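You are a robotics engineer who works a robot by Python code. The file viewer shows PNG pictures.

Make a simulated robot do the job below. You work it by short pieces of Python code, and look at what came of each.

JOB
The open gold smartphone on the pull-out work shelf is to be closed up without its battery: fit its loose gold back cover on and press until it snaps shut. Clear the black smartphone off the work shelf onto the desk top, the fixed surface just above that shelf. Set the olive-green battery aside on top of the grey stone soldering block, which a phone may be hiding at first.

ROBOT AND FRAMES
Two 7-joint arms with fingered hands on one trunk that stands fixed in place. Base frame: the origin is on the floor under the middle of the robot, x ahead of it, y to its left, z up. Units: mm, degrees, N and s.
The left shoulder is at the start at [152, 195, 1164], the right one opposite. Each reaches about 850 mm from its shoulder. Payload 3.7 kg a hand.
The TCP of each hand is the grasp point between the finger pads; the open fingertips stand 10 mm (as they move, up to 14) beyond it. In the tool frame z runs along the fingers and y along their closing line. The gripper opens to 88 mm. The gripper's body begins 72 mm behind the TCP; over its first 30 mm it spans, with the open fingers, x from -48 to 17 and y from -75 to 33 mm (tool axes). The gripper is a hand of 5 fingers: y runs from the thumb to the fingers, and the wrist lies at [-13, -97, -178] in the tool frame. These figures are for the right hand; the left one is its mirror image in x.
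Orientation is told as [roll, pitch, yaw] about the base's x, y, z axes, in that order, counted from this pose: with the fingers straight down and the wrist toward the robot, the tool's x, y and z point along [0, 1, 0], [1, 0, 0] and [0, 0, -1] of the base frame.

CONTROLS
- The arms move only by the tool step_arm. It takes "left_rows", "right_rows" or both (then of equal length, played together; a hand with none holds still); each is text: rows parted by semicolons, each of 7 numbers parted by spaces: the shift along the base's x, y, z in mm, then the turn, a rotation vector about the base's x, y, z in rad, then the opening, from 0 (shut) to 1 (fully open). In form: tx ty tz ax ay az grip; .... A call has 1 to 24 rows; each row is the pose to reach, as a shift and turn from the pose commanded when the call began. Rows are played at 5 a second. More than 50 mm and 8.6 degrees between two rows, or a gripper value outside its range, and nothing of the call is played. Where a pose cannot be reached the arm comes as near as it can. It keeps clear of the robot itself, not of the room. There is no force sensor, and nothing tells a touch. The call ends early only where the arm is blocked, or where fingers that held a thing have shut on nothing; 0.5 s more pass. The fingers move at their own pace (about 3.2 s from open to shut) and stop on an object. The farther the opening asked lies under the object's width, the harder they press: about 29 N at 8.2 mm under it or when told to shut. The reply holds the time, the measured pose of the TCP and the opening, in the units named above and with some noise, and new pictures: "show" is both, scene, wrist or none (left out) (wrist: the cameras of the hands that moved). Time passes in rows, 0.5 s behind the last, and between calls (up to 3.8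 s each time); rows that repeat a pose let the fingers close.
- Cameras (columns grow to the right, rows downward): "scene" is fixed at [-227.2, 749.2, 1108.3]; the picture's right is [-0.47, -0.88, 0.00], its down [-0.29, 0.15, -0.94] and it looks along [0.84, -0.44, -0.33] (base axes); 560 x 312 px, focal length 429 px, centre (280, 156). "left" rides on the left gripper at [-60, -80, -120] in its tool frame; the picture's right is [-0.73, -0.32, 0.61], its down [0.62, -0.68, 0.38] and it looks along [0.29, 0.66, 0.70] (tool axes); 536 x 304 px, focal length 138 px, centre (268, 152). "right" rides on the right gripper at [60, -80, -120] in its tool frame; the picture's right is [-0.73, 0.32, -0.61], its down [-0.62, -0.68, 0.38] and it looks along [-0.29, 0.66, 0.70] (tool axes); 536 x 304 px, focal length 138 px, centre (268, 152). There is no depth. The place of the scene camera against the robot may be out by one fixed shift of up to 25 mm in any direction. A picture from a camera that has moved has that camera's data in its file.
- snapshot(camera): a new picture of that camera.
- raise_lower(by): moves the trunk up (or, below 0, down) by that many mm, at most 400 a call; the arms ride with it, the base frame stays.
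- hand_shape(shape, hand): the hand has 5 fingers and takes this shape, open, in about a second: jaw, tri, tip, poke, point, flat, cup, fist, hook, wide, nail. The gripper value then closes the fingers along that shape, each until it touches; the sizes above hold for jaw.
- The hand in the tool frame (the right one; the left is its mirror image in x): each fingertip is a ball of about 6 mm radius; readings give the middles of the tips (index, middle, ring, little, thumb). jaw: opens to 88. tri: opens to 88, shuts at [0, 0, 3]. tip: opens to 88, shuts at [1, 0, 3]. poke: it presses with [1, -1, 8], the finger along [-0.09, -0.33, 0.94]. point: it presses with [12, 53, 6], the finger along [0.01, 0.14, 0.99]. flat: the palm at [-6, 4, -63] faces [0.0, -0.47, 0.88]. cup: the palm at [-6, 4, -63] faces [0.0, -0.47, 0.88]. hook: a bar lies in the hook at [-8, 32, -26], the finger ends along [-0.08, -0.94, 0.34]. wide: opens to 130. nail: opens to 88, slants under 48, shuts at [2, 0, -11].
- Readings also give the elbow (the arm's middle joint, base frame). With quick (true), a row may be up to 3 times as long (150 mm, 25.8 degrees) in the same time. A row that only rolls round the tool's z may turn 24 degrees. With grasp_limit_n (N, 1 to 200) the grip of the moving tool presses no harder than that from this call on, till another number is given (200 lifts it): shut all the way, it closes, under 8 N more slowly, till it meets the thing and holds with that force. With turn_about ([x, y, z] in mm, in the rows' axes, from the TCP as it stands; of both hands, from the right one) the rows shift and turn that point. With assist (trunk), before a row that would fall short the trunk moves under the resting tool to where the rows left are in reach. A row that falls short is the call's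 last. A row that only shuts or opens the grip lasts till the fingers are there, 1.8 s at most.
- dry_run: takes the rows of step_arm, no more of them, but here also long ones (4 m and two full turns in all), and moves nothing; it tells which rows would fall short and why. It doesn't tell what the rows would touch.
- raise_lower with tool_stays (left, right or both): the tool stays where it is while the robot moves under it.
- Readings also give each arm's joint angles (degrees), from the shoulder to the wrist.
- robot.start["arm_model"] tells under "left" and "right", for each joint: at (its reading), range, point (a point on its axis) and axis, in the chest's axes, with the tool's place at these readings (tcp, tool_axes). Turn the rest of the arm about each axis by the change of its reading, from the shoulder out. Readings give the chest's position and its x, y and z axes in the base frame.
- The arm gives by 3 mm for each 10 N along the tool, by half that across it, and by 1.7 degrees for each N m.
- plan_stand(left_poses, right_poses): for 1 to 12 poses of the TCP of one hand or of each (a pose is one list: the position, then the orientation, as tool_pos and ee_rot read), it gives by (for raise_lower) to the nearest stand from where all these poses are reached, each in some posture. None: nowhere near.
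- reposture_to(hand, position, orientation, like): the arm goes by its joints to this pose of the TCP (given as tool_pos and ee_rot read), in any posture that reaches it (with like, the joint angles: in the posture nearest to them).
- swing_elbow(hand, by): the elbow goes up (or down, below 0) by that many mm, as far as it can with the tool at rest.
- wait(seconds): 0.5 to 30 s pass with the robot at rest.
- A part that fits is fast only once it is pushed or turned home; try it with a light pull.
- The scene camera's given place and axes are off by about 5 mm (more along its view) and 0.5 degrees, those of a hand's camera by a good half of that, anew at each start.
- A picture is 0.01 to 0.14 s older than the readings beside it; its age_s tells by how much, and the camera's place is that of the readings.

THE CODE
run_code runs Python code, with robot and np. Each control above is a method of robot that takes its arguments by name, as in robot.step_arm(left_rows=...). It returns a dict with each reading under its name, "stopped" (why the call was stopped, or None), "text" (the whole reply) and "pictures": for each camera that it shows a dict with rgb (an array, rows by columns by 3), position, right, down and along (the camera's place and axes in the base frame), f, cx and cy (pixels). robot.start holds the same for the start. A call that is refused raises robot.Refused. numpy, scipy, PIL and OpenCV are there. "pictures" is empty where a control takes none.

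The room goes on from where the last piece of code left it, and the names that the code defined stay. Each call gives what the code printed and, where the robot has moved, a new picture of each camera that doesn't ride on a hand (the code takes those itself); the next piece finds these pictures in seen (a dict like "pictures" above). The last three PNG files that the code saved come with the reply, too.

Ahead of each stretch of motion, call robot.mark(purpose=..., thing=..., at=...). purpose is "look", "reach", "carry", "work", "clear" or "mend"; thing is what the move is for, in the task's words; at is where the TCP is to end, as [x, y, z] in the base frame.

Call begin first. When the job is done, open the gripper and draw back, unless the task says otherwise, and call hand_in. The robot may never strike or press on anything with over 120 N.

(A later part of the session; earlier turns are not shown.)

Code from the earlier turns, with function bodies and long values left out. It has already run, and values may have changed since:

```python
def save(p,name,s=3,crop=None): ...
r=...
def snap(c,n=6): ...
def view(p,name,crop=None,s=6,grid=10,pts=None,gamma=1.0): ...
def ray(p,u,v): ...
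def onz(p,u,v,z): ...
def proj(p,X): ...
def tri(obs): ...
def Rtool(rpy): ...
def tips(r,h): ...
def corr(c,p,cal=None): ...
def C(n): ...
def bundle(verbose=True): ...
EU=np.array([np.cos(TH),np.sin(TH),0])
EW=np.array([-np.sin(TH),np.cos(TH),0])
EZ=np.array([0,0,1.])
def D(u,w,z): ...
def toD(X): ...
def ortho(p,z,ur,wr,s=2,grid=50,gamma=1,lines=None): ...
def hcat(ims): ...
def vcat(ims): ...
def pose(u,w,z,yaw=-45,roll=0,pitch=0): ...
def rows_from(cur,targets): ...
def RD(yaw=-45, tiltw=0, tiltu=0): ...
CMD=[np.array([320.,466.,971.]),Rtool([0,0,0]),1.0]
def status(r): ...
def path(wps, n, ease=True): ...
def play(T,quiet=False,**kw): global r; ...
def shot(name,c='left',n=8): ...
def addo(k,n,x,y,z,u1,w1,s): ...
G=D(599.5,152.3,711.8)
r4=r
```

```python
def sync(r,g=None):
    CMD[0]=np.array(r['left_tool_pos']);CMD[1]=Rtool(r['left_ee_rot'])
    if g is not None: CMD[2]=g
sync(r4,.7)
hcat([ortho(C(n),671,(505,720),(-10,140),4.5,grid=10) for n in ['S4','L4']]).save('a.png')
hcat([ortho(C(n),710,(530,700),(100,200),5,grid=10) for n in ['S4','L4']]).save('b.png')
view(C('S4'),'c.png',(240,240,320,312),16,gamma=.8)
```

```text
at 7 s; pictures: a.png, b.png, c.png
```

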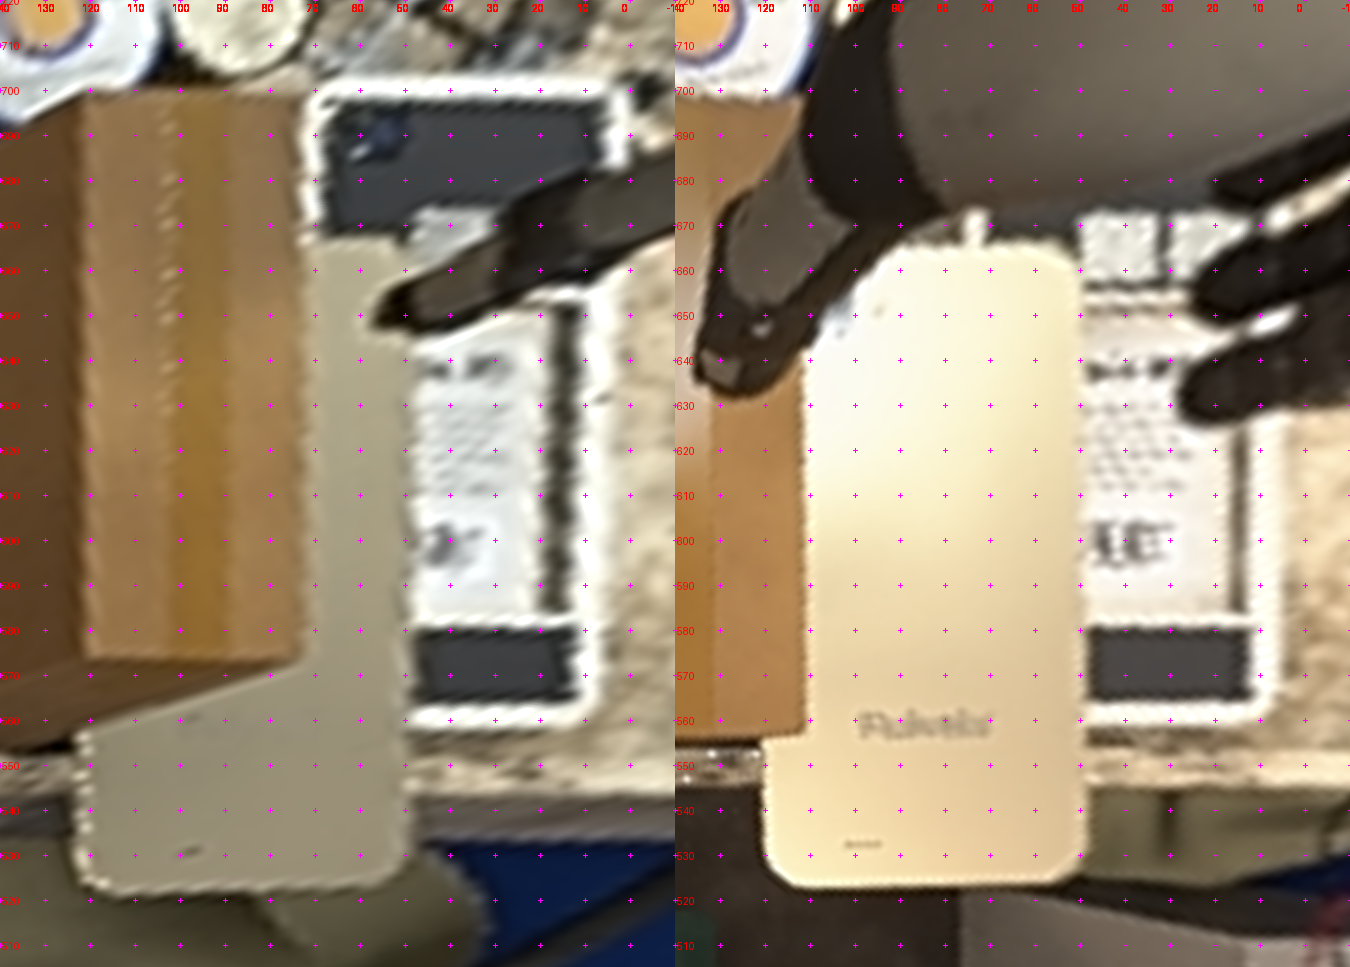

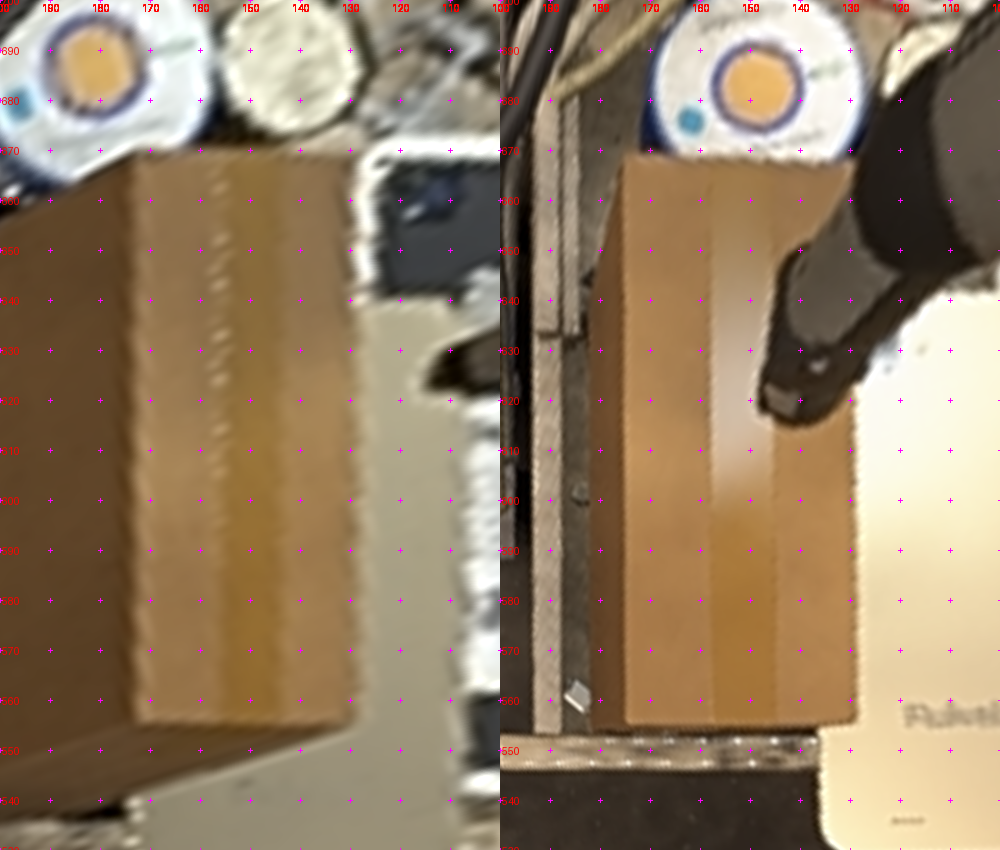

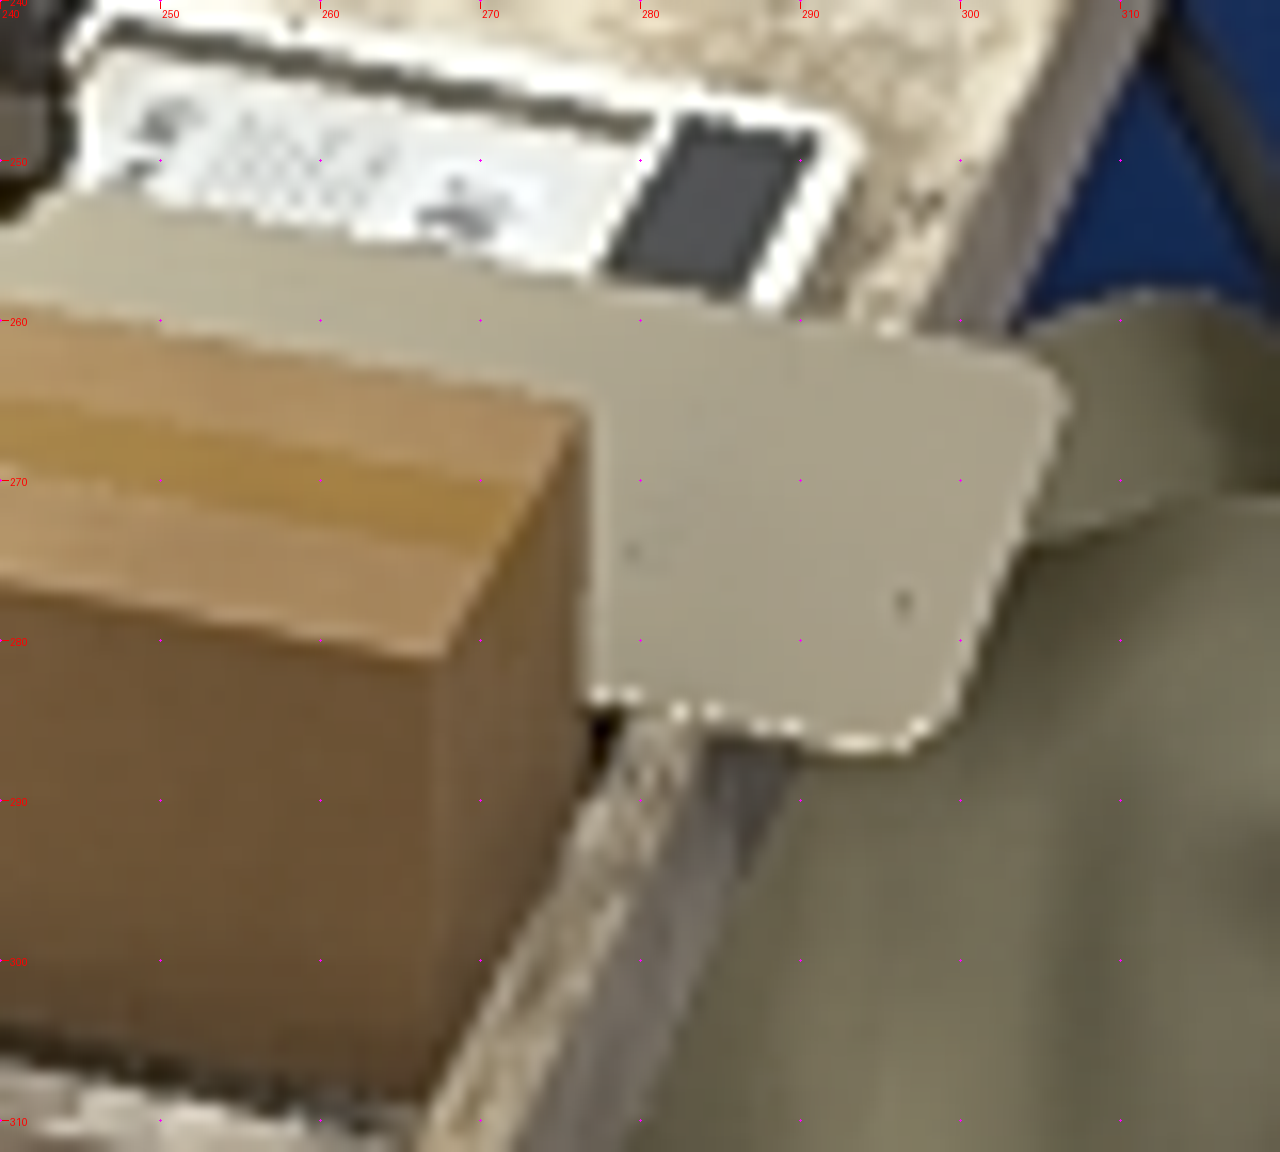

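```python
robot.mark(purpose='mend',thing='gold back cover',at=D(603,61,680).round(0).tolist())
T=path([(D(605,75,728),RD(),.3),(D(603,61.5,703),RD(),.1),(D(603,61.5,686),RD(),.03)],9)
T=[(X,R,.03) for X,R,g in T]
play(T)
shot('L5');shot('S5','scene');r5=r
view(C('L5'),'a.png',(200,80,380,260),6,grid=20,pts=proj(C('L5'),tips(r,'left')))
hcat([ortho(C(n),670.5,(505,720),(-10,140),4.5,grid=10) for n in ['S5','L5']]).save('b.png')
view(C('S5'),'c.png',(190,210,320,300),10,pts=proj(C('S5'),tips(r,'left')),gamma=.7)
```

```text
t 9.2 stopped None tcpD [602.   61.2 686.7] cmdD [603.   61.5 686. ] rot [0.0, -0.4, -45.1] w 5.2
 tips tool [[-5.3, 6.7, 3.8], [9.4, 7.1, 3.1], [22.4, 7.2, 0.0], [36.2, 35.6, -11.1], [0.6, -10.5, 2.7]]
 tips D [[596.6, 54.4, 682.9], [611.3, 54.0, 683.6], [624.3, 53.9, 686.8], [638.1, 25.6, 698.0], [602.6, 71.6, 683.9]]
 q [-12.3, 43.4, 25.5, 90.6, 87.9, -63.5, -76.4] elbow [50.8, 433.3, 955.2] R elbowD [ 137. -533. 1169.] chest [133.1, 1.0, 1170.0]
at 9 s; pictures: scene, a.png, b.png, c.png
```

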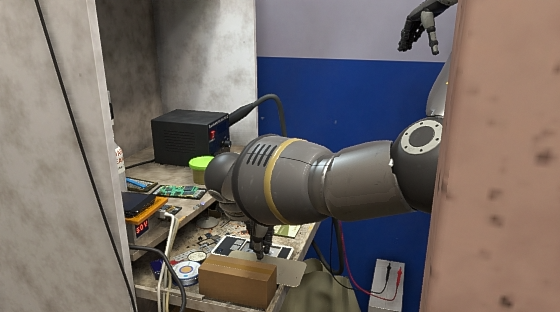

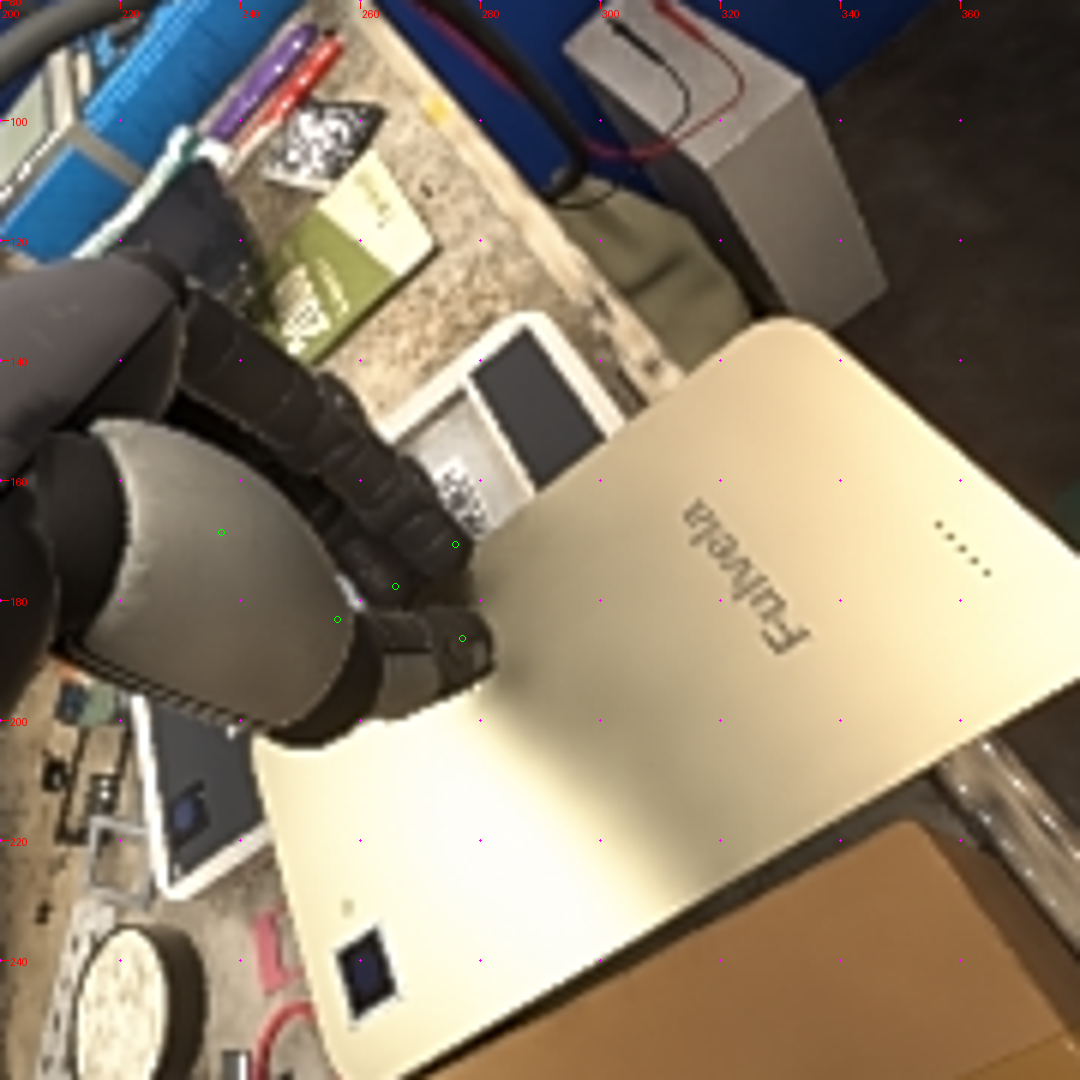

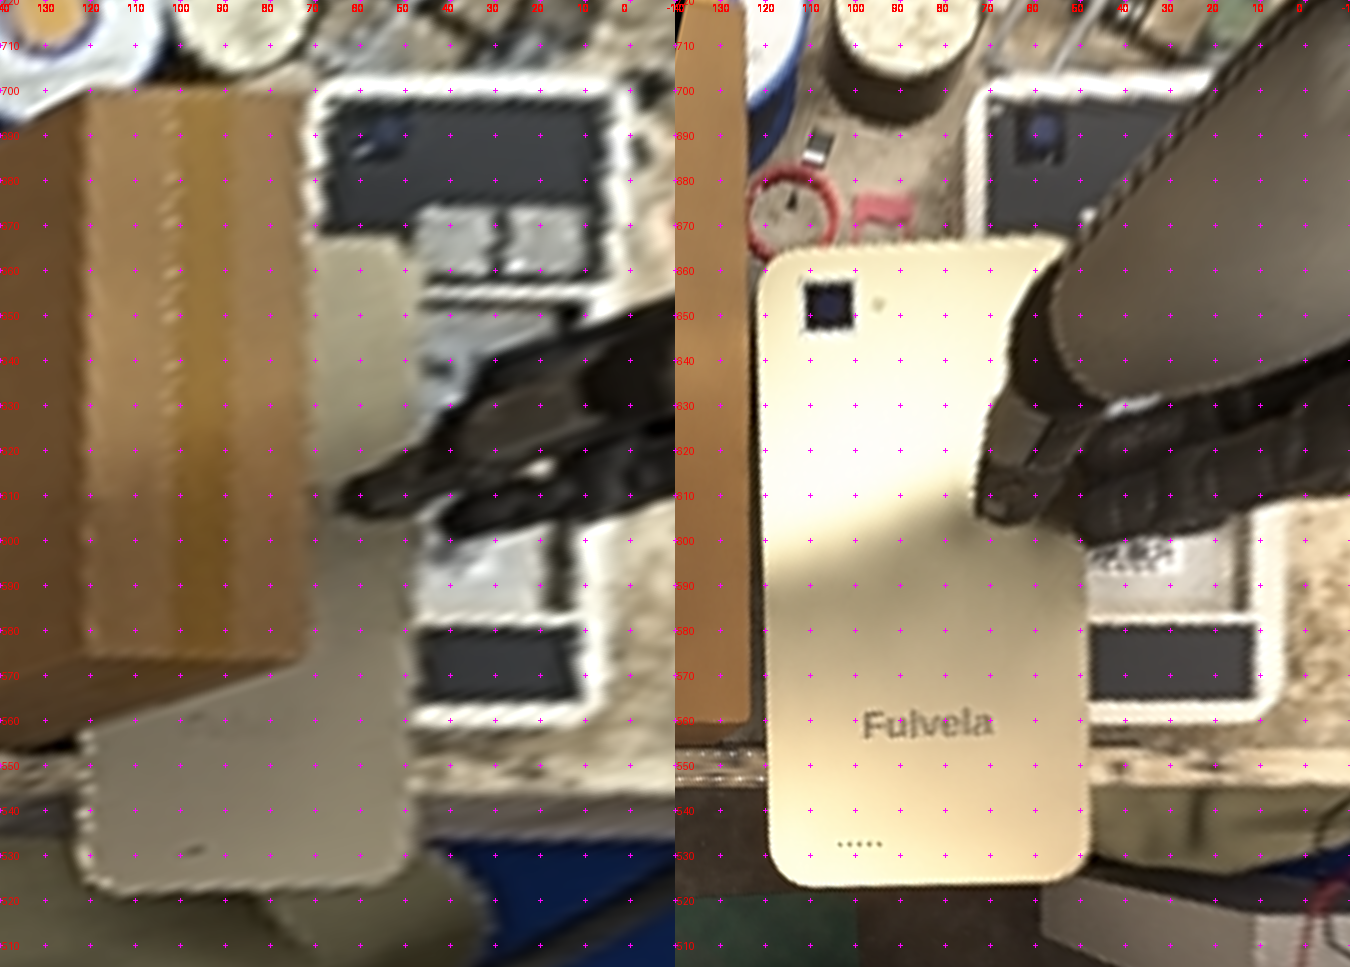

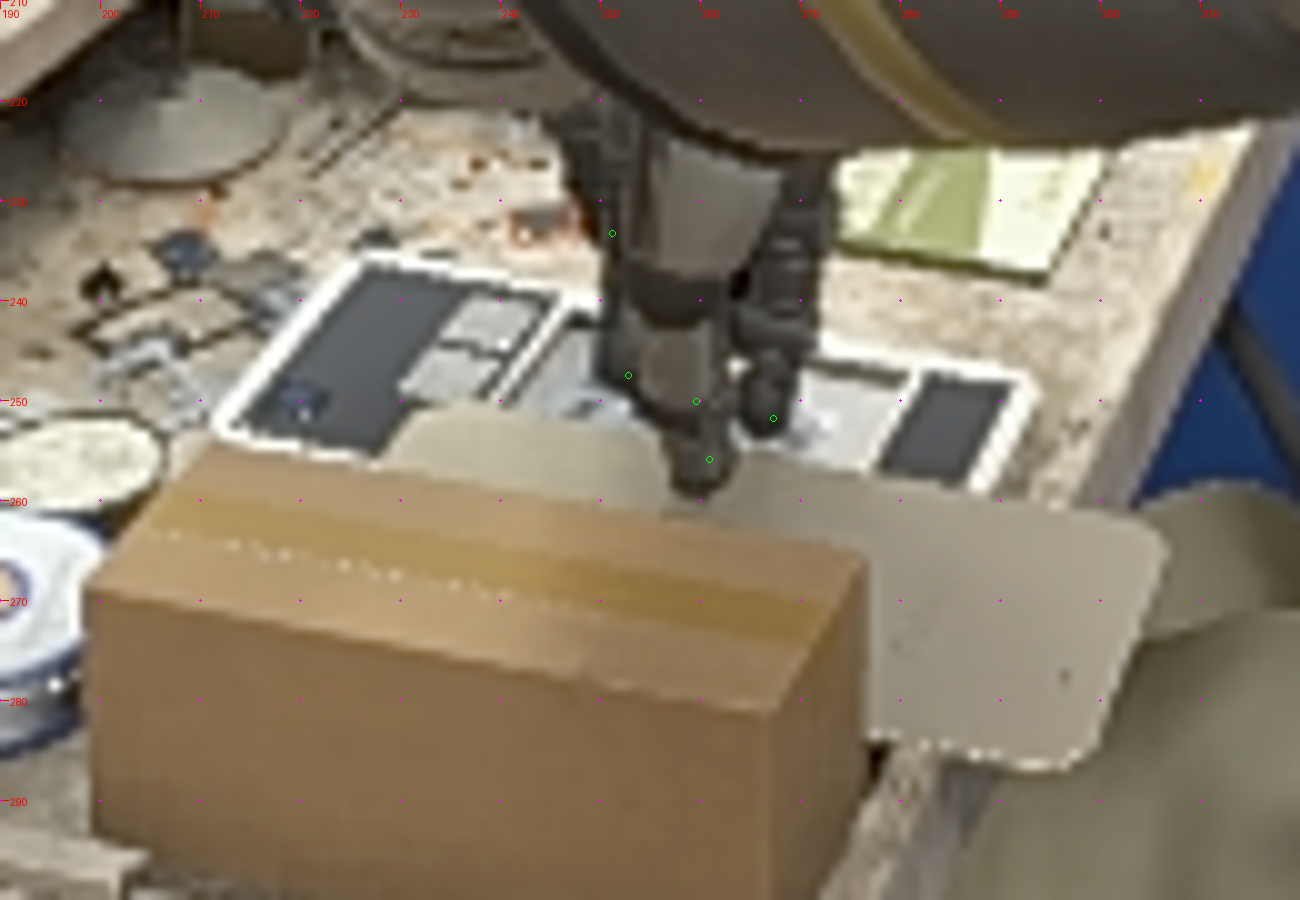

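```python
play(path([(D(603,62,678.7),RD(),.03)],3))
shot('L6');shot('S6','scene');r6=r
hcat([ortho(C(n),670.5,(505,720),(-10,140),4.5,grid=10) for n in ['S6','L6']]).save('b.png')
view(C('S6'),'c.png',(190,210,320,300),10,pts=proj(C('S6'),tips(r,'left')),gamma=.7)
```

```text
t 10.1 stopped None tcpD [602.   62.3 680.4] cmdD [603.   62.  678.7] rot [0.0, -0.4, -45.1] w 2.3
 tips tool [[-4.4, 7.2, 2.7], [9.4, 7.1, 3.1], [22.4, 7.2, 0.0], [35.7, 9.2, -9.8], [-0.1, -8.2, 3.0]]
 tips D [[597.5, 55.1, 677.8], [611.3, 55.2, 677.3], [624.3, 55.1, 680.5], [637.6, 53.1, 690.3], [601.9, 70.5, 677.3]]
 q [-11.7, 43.0, 24.7, 89.7, 87.7, -63.1, -77.3] elbow [52.0, 429.4, 951.0] R elbowD [ 137. -533. 1169.] chest [132.8, 0.7, 1170.1]
at 10 s; pictures: scene, b.png, c.png
```

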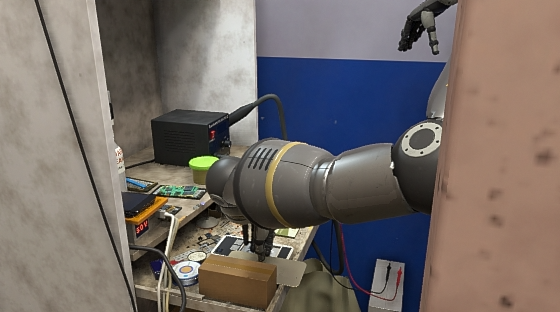

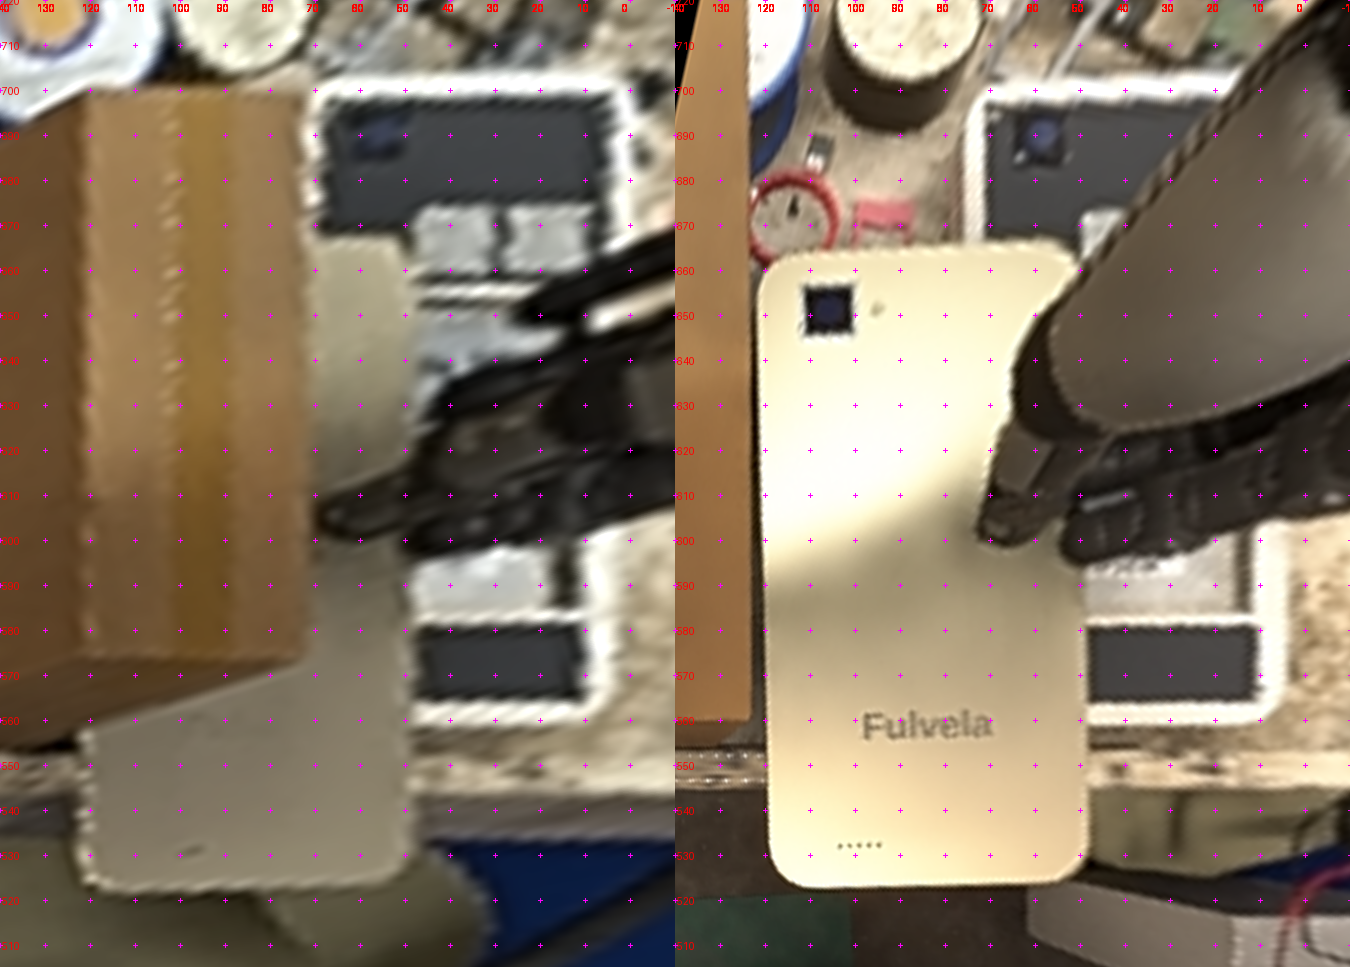

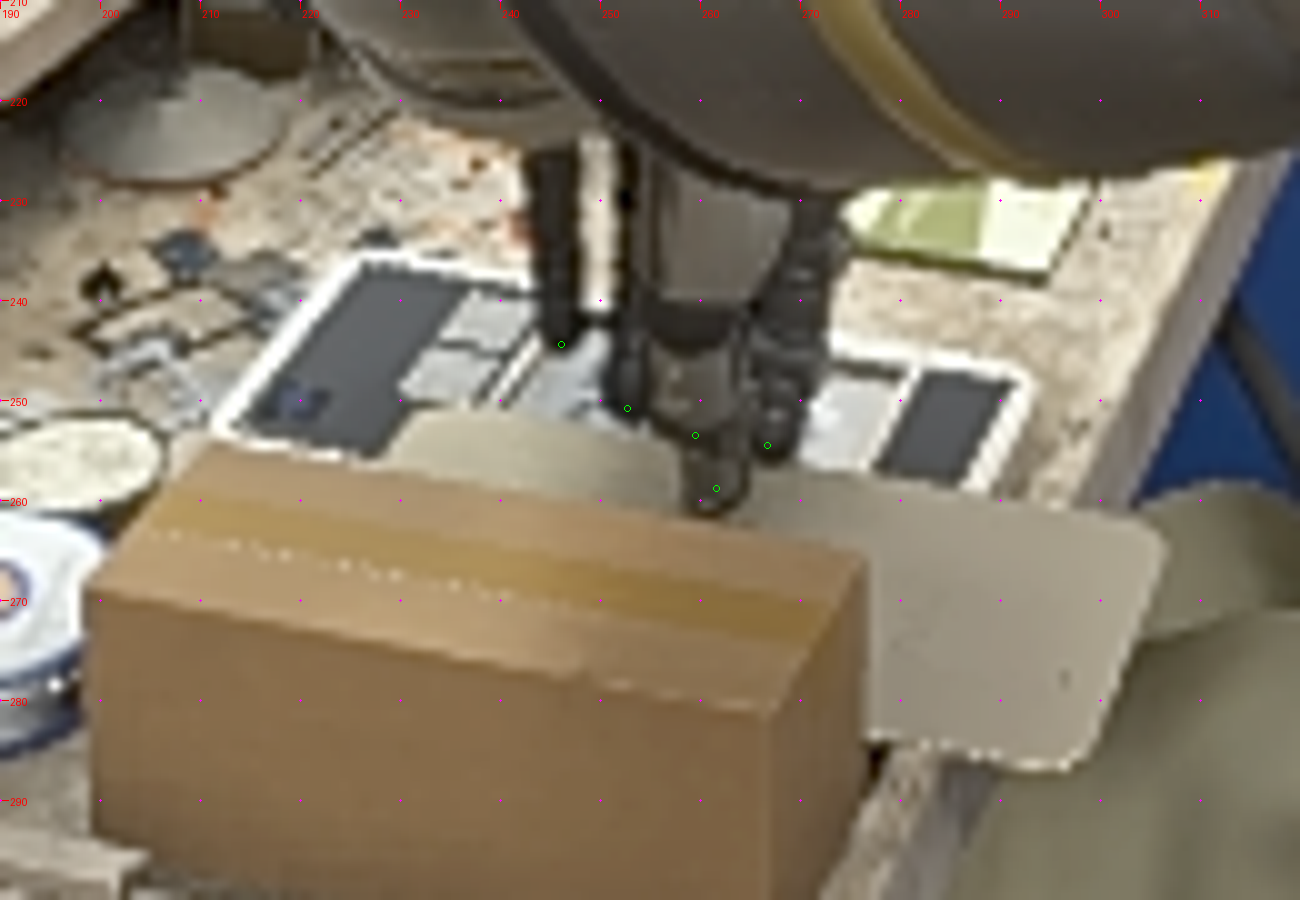

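```python
play(path([(D(603,62,676.8),RD(),.03)],1))
shot('L7');shot('S7','scene');r7=r
hcat([ortho(C(n),670.5,(505,720),(-10,140),4.5,grid=10) for n in ['S7','L7']]).save('b.png')
view(C('S7'),'c.png',(190,210,320,300),10,pts=proj(C('S7'),tips(r,'left')),gamma=.7)
```

```text
t 10.8 stopped None tcpD [602.   61.9 680.1] cmdD [603.   62.  676.8] rot [0.0, -0.3, -45.1] w 3.6
 tips tool [[-4.4, 7.2, 2.7], [9.4, 7.1, 3.1], [22.4, 7.2, 0.0], [35.7, 9.2, -9.8], [0.4, -9.1, 2.1]]
 tips D [[597.6, 54.7, 677.4], [611.4, 54.8, 677.0], [624.4, 54.7, 680.1], [637.7, 52.7, 689.9], [602.4, 71.0, 678.0]]
 q [-11.6, 43.0, 24.6, 89.6, 87.6, -63.1, -77.2] elbow [52.0, 429.4, 951.0] R elbowD [ 137. -533. 1169.] chest [132.8, 0.6, 1170.1]
at 11 s; pictures: scene, b.png, c.png
```

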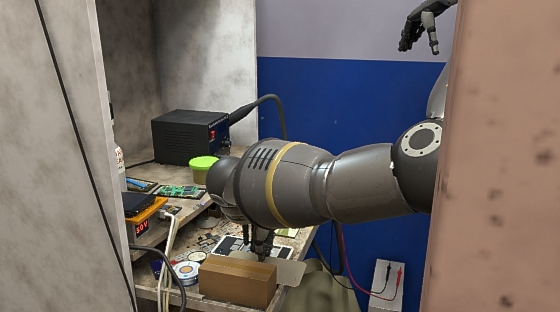

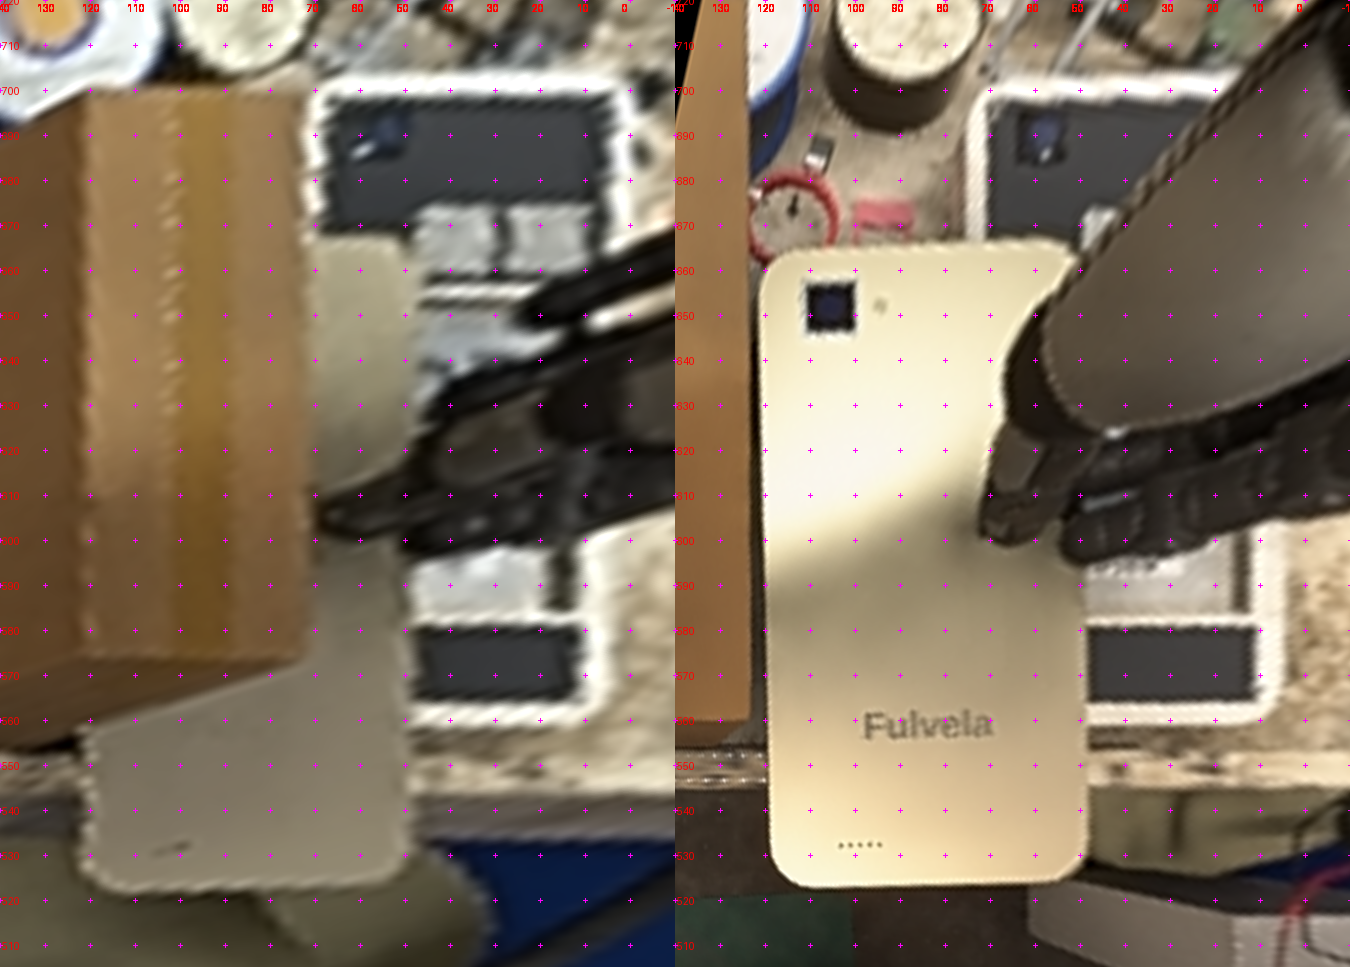

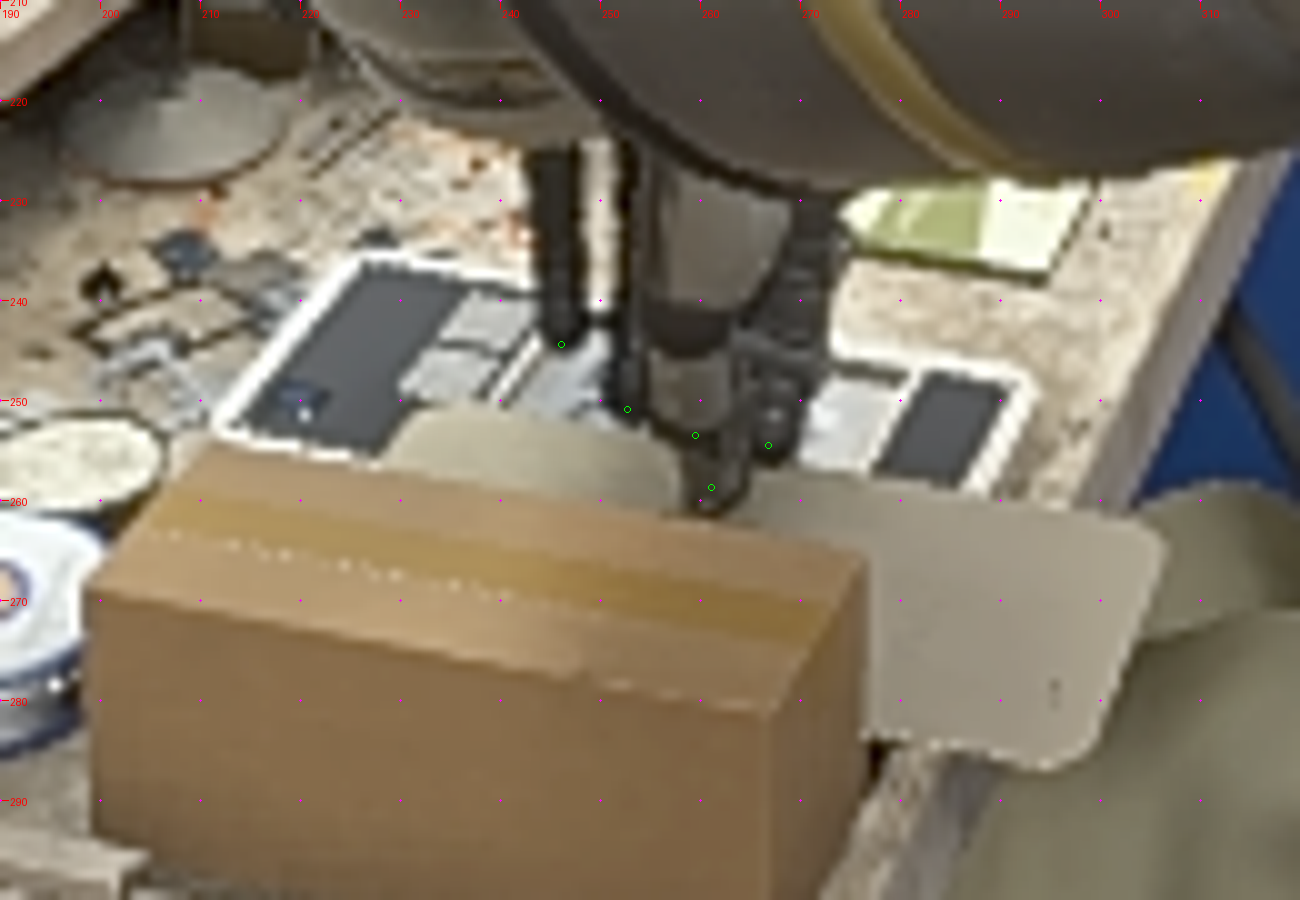

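```python
from scipy.ndimage import map_coordinates, gaussian_filter1d
def samp(p,uv,ch):
    a=p['rgb'].astype(float)@np.array(ch)
    return map_coordinates(a,[uv[...,1]-.5,uv[...,0]-.5],order=3,mode='nearest')
def edge(p,z,A,B,sign=0,h=3,n=24,ch=(.33,.33,.33)):
    # edge near the segment A-B (u,w); the normal is +u for edges along w, +w for edges along u
    A=np.array(A,float);B=np.array(B,float);d=B-A
    N=np.array([1.,0]) if abs(d[1])>abs(d[0]) else np.array([0,1.])
    s=np.arange(-h,h+.01,.1);P=A+np.linspace(0,1,n)[:,None]*d
    Q=P[:,None]+s[None,:,None]*N
    v=samp(p,proj(p,Q[...,:1]*EU+Q[...,1:]*EW+z*EZ),ch)
    g=gaussian_filter1d(v,4,axis=1,order=1);g=g*sign if sign else np.abs(g)
    E=P+s[g.argmax(1)][:,None]*N
    i=0 if N[0] else 1
    x=E[:,1-i];y=E[:,i];m=np.ones(n,bool)
    for it in range(3):
        c=np.polyfit(x[m]-x.mean(),y[m],1);res=y-np.polyval(c,x-x.mean());m=np.abs(res)<max(2*res[m].std(),.2)
    yaw=np.degrees(np.arctan(c[0]))*(-1 if i==0 else 1)
    return dict(at=round(x.mean(),1),val=round(c[1],2),yaw=round(yaw,2),sd=round(res[m].std(),2)),E[m]
def pe(name,*a,**k):
    e=edge(*a,**k)[0];print('  ',name,{q:float(v) for q,v in e.items()});return e
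for n in ['L5','L7']:
    p=C(n);print(n)
    pe('cov near',p,671,(523.5,60),(523.5,108),1);pe('cov far',p,671,(666,60),(664,108),-1)
    pe('cov right',p,671,(533,48.3),(580,48.3),0);pe('cov left',p,671,(535,119),(650,121),-1)
    pe('np near',p,669.5,(564,14),(564,45),-1);pe('np far',p,669.5,(581.5,14),(581.5,45),1);pe('np right',p,669.5,(566,10.5),(580,10.5),-1)
    pe('fp far',p,669.5,(700,26),(699,66),1);pe('fp left',p,669.5,(672,70.5),(696,70.5),1)
for n in ['S0','S7']:
    p=C(n);print(n)
    pe('np near',p,669.5,(564,14),(564,45),-1);pe('np far',p,669.5,(581.5,14),(581.5,45),1);pe('np right',p,669.5,(566,9),(580,9),-1,h=4)
    pe('fp far',p,669.5,(699,10),(699,50),1);pe('fp right',p,669.5,(678,5),(696,5),-1,h=4)
# straightness of a long edge
def imline(p,A,B,h=4,n=30):
    A=np.array(A,float);B=np.array(B,float);d=(B-A);N=np.array([-d[1],d[0]])/np.linalg.norm(d)
    s=np.arange(-h,h,.1);Q=(A+np.linspace(0,1,n)[:,None]*d)[:,None]+s[None,:,None]*N
    g=np.abs(gaussian_filter1d(samp(p,Q,(.5,.5,0)),5,axis=1,order=1));y=s[g.argmax(1)];return (y-np.polyval(np.polyfit(np.arange(n),y,1),np.arange(n))).round(1)
print(imline(C('L1'),(62,3),(170,77)))
view(C('L7'),'a.png',None,3,grid=20)
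```

```text
L5
   cov near {'at': 84.0, 'val': 523.45, 'yaw': 1.26, 'sd': 0.06}
   cov far {'at': 84.0, 'val': 665.89, 'yaw': 3.39, 'sd': 0.18}
   cov right {'at': 556.5, 'val': 48.25, 'yaw': 0.48, 'sd': 0.12}
   cov left {'at': 592.5, 'val': 120.48, 'yaw': 1.37, 'sd': 0.06}
   np near {'at': 29.5, 'val': 564.26, 'yaw': 0.29, 'sd': 0.08}
   np far {'at': 29.5, 'val': 581.66, 'yaw': 0.18, 'sd': 0.07}
   np right {'at': 573.0, 'val': 10.11, 'yaw': -1.54, 'sd': 0.11}
   fp far {'at': 46.0, 'val': 699.53, 'yaw': 0.59, 'sd': 0.34}
   fp left {'at': 684.0, 'val': 70.42, 'yaw': -0.48, 'sd': 0.14}
L7
   cov near {'at': 84.0, 'val': 523.37, 'yaw': 1.32, 'sd': 0.05}
   cov far {'at': 84.0, 'val': 665.32, 'yaw': 2.83, 'sd': 0.14}
   cov right {'at': 556.5, 'val': 48.7, 'yaw': 0.4, 'sd': 0.1}
   cov left {'at': 592.5, 'val': 120.2, 'yaw': 1.31, 'sd': 0.09}
   np near {'at': 29.5, 'val': 563.9, 'yaw': 0.36, 'sd': 0.11}
   np far {'at': 29.5, 'val': 581.3, 'yaw': 0.13, 'sd': 0.09}
   np right {'at': 573.0, 'val': 10.0, 'yaw': -2.03, 'sd': 0.13}
   fp far {'at': 46.0, 'val': 699.23, 'yaw': 0.59, 'sd': 0.4}
   fp left {'at': 684.0, 'val': 70.23, 'yaw': -0.76, 'sd': 0.13}
S0
   np near {'at': 29.5, 'val': 564.35, 'yaw': -1.29, 'sd': 0.21}
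   np far {'at': 29.5, 'val': 581.77, 'yaw': -0.47, 'sd': 0.17}
   np right {'at': 573.0, 'val': 8.8, 'yaw': -1.87, 'sd': 0.37}
   fp far {'at': 30.0, 'val': 698.87, 'yaw': -0.24, 'sd': 0.19}
   fp right {'at': 687.0, 'val': 4.03, 'yaw': 0.05, 'sd': 0.57}
S7
   np near {'at': 29.5, 'val': 564.08, 'yaw': -0.01, 'sd': 0.21}
   np far {'at': 29.5, 'val': 581.71, 'yaw': 0.22, 'sd': 0.21}
   np right {'at': 573.0, 'val': 9.1, 'yaw': -6.47, 'sd': 0.24}
   fp far {'at': 30.0, 'val': 699.63, 'yaw': 0.5, 'sd': 0.21}
   fp right {'at': 687.0, 'val': 2.45, 'yaw': -2.93, 'sd': 0.4}
[ 0.1 -0.1 -0.  -0.  -0.  -0.1  0.  -0.1 -0.1  0.1 -0.  -0.  -0.   0.
  0.   0.1 -0.1  0.2 -0.   0.1  0.2  0.1  0.1  0.   0.  -0.  -0.  -0.1
 -0.1 -0.2]
at 11 s; pictures: a.png
```

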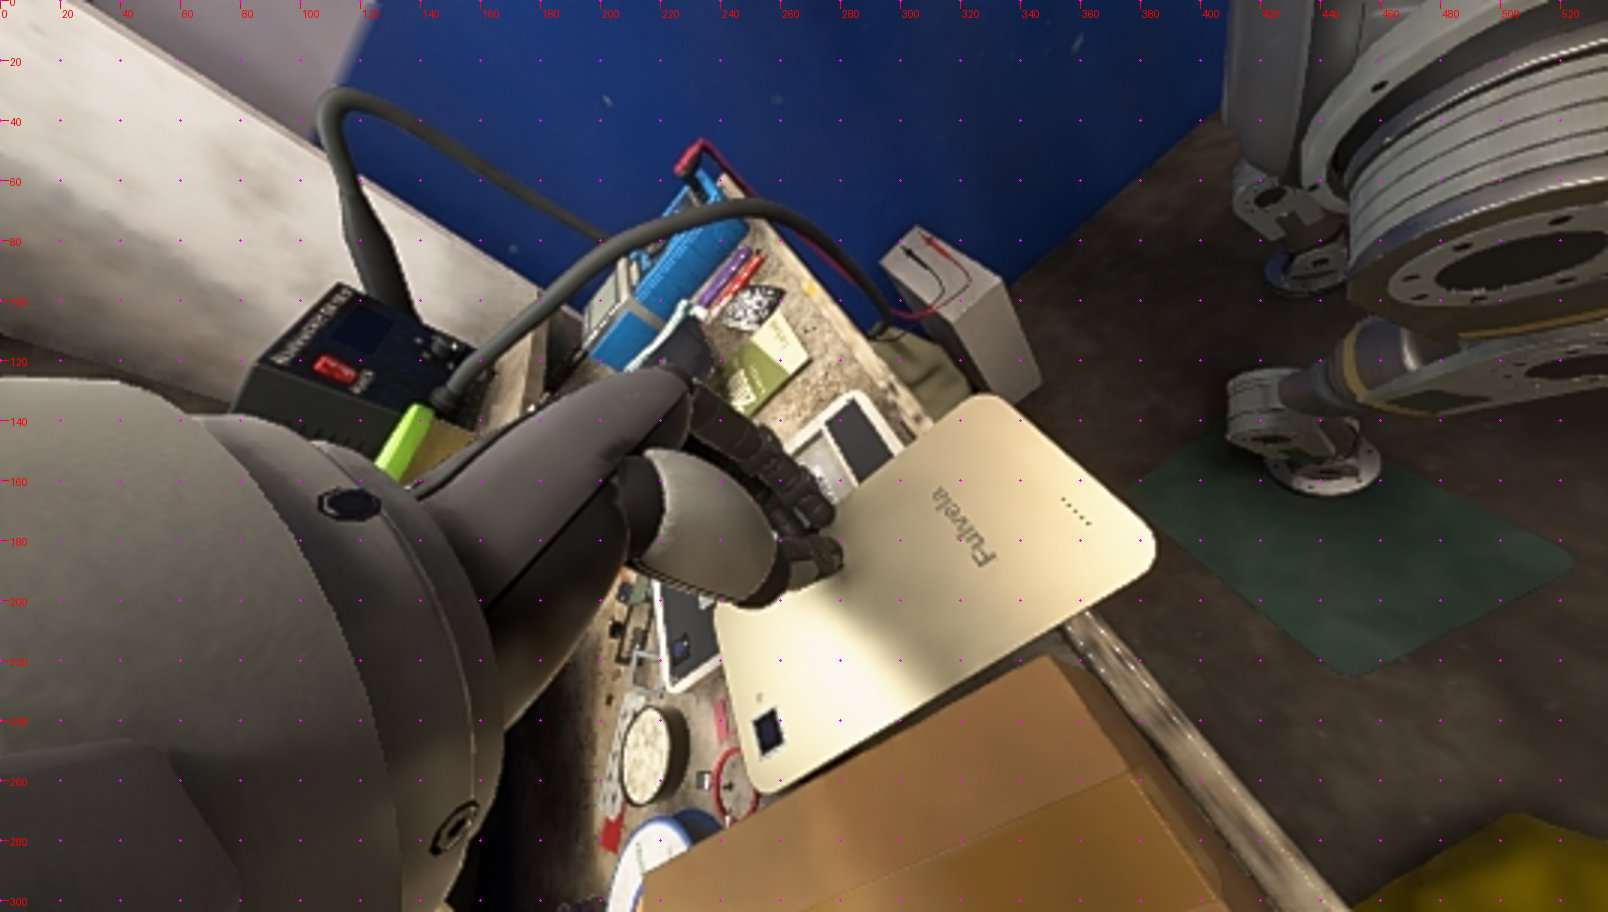

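```python
robot.mark(purpose='mend',thing='gold back cover',at=D(640,16.5,679).round(0).tolist())
play(path([(D(604.5,60.2,677.6),RD(),.03),(D(627,32.5,677.6),RD(-45.7),.03)],8))
shot('L8');shot('S8','scene');r8=r
hcat([ortho(C(n),670.5,(505,720),(-10,140),4.5,grid=10) for n in ['S8','L8']]).save('b.png')
view(C('S8'),'c.png',(190,210,320,300),10,pts=proj(C('S8'),tips(r,'left')),gamma=.7)
```

```text
t 12.9 stopped None tcpD [625.4  31.9 680.2] cmdD [627.   32.5 677.6] rot [0.2, -0.3, -45.6] w 3.5
 tips tool [[-5.0, 3.7, 2.0], [9.2, 4.5, 2.1], [22.4, 7.2, 0.0], [35.7, 9.2, -9.8], [-0.1, -2.3, 1.2]]
 tips D [[620.4, 28.2, 678.2], [634.6, 27.3, 678.2], [647.8, 24.5, 680.3], [661.0, 22.4, 690.2], [625.4, 34.2, 679.0]]
 q [-4.0, 44.7, 19.3, 86.1, 86.2, -63.5, -75.2] elbow [82.2, 434.4, 944.6] R elbowD [ 137. -533. 1169.] chest [132.9, 0.8, 1170.0]
at 13 s; pictures: scene, b.png, c.png
```

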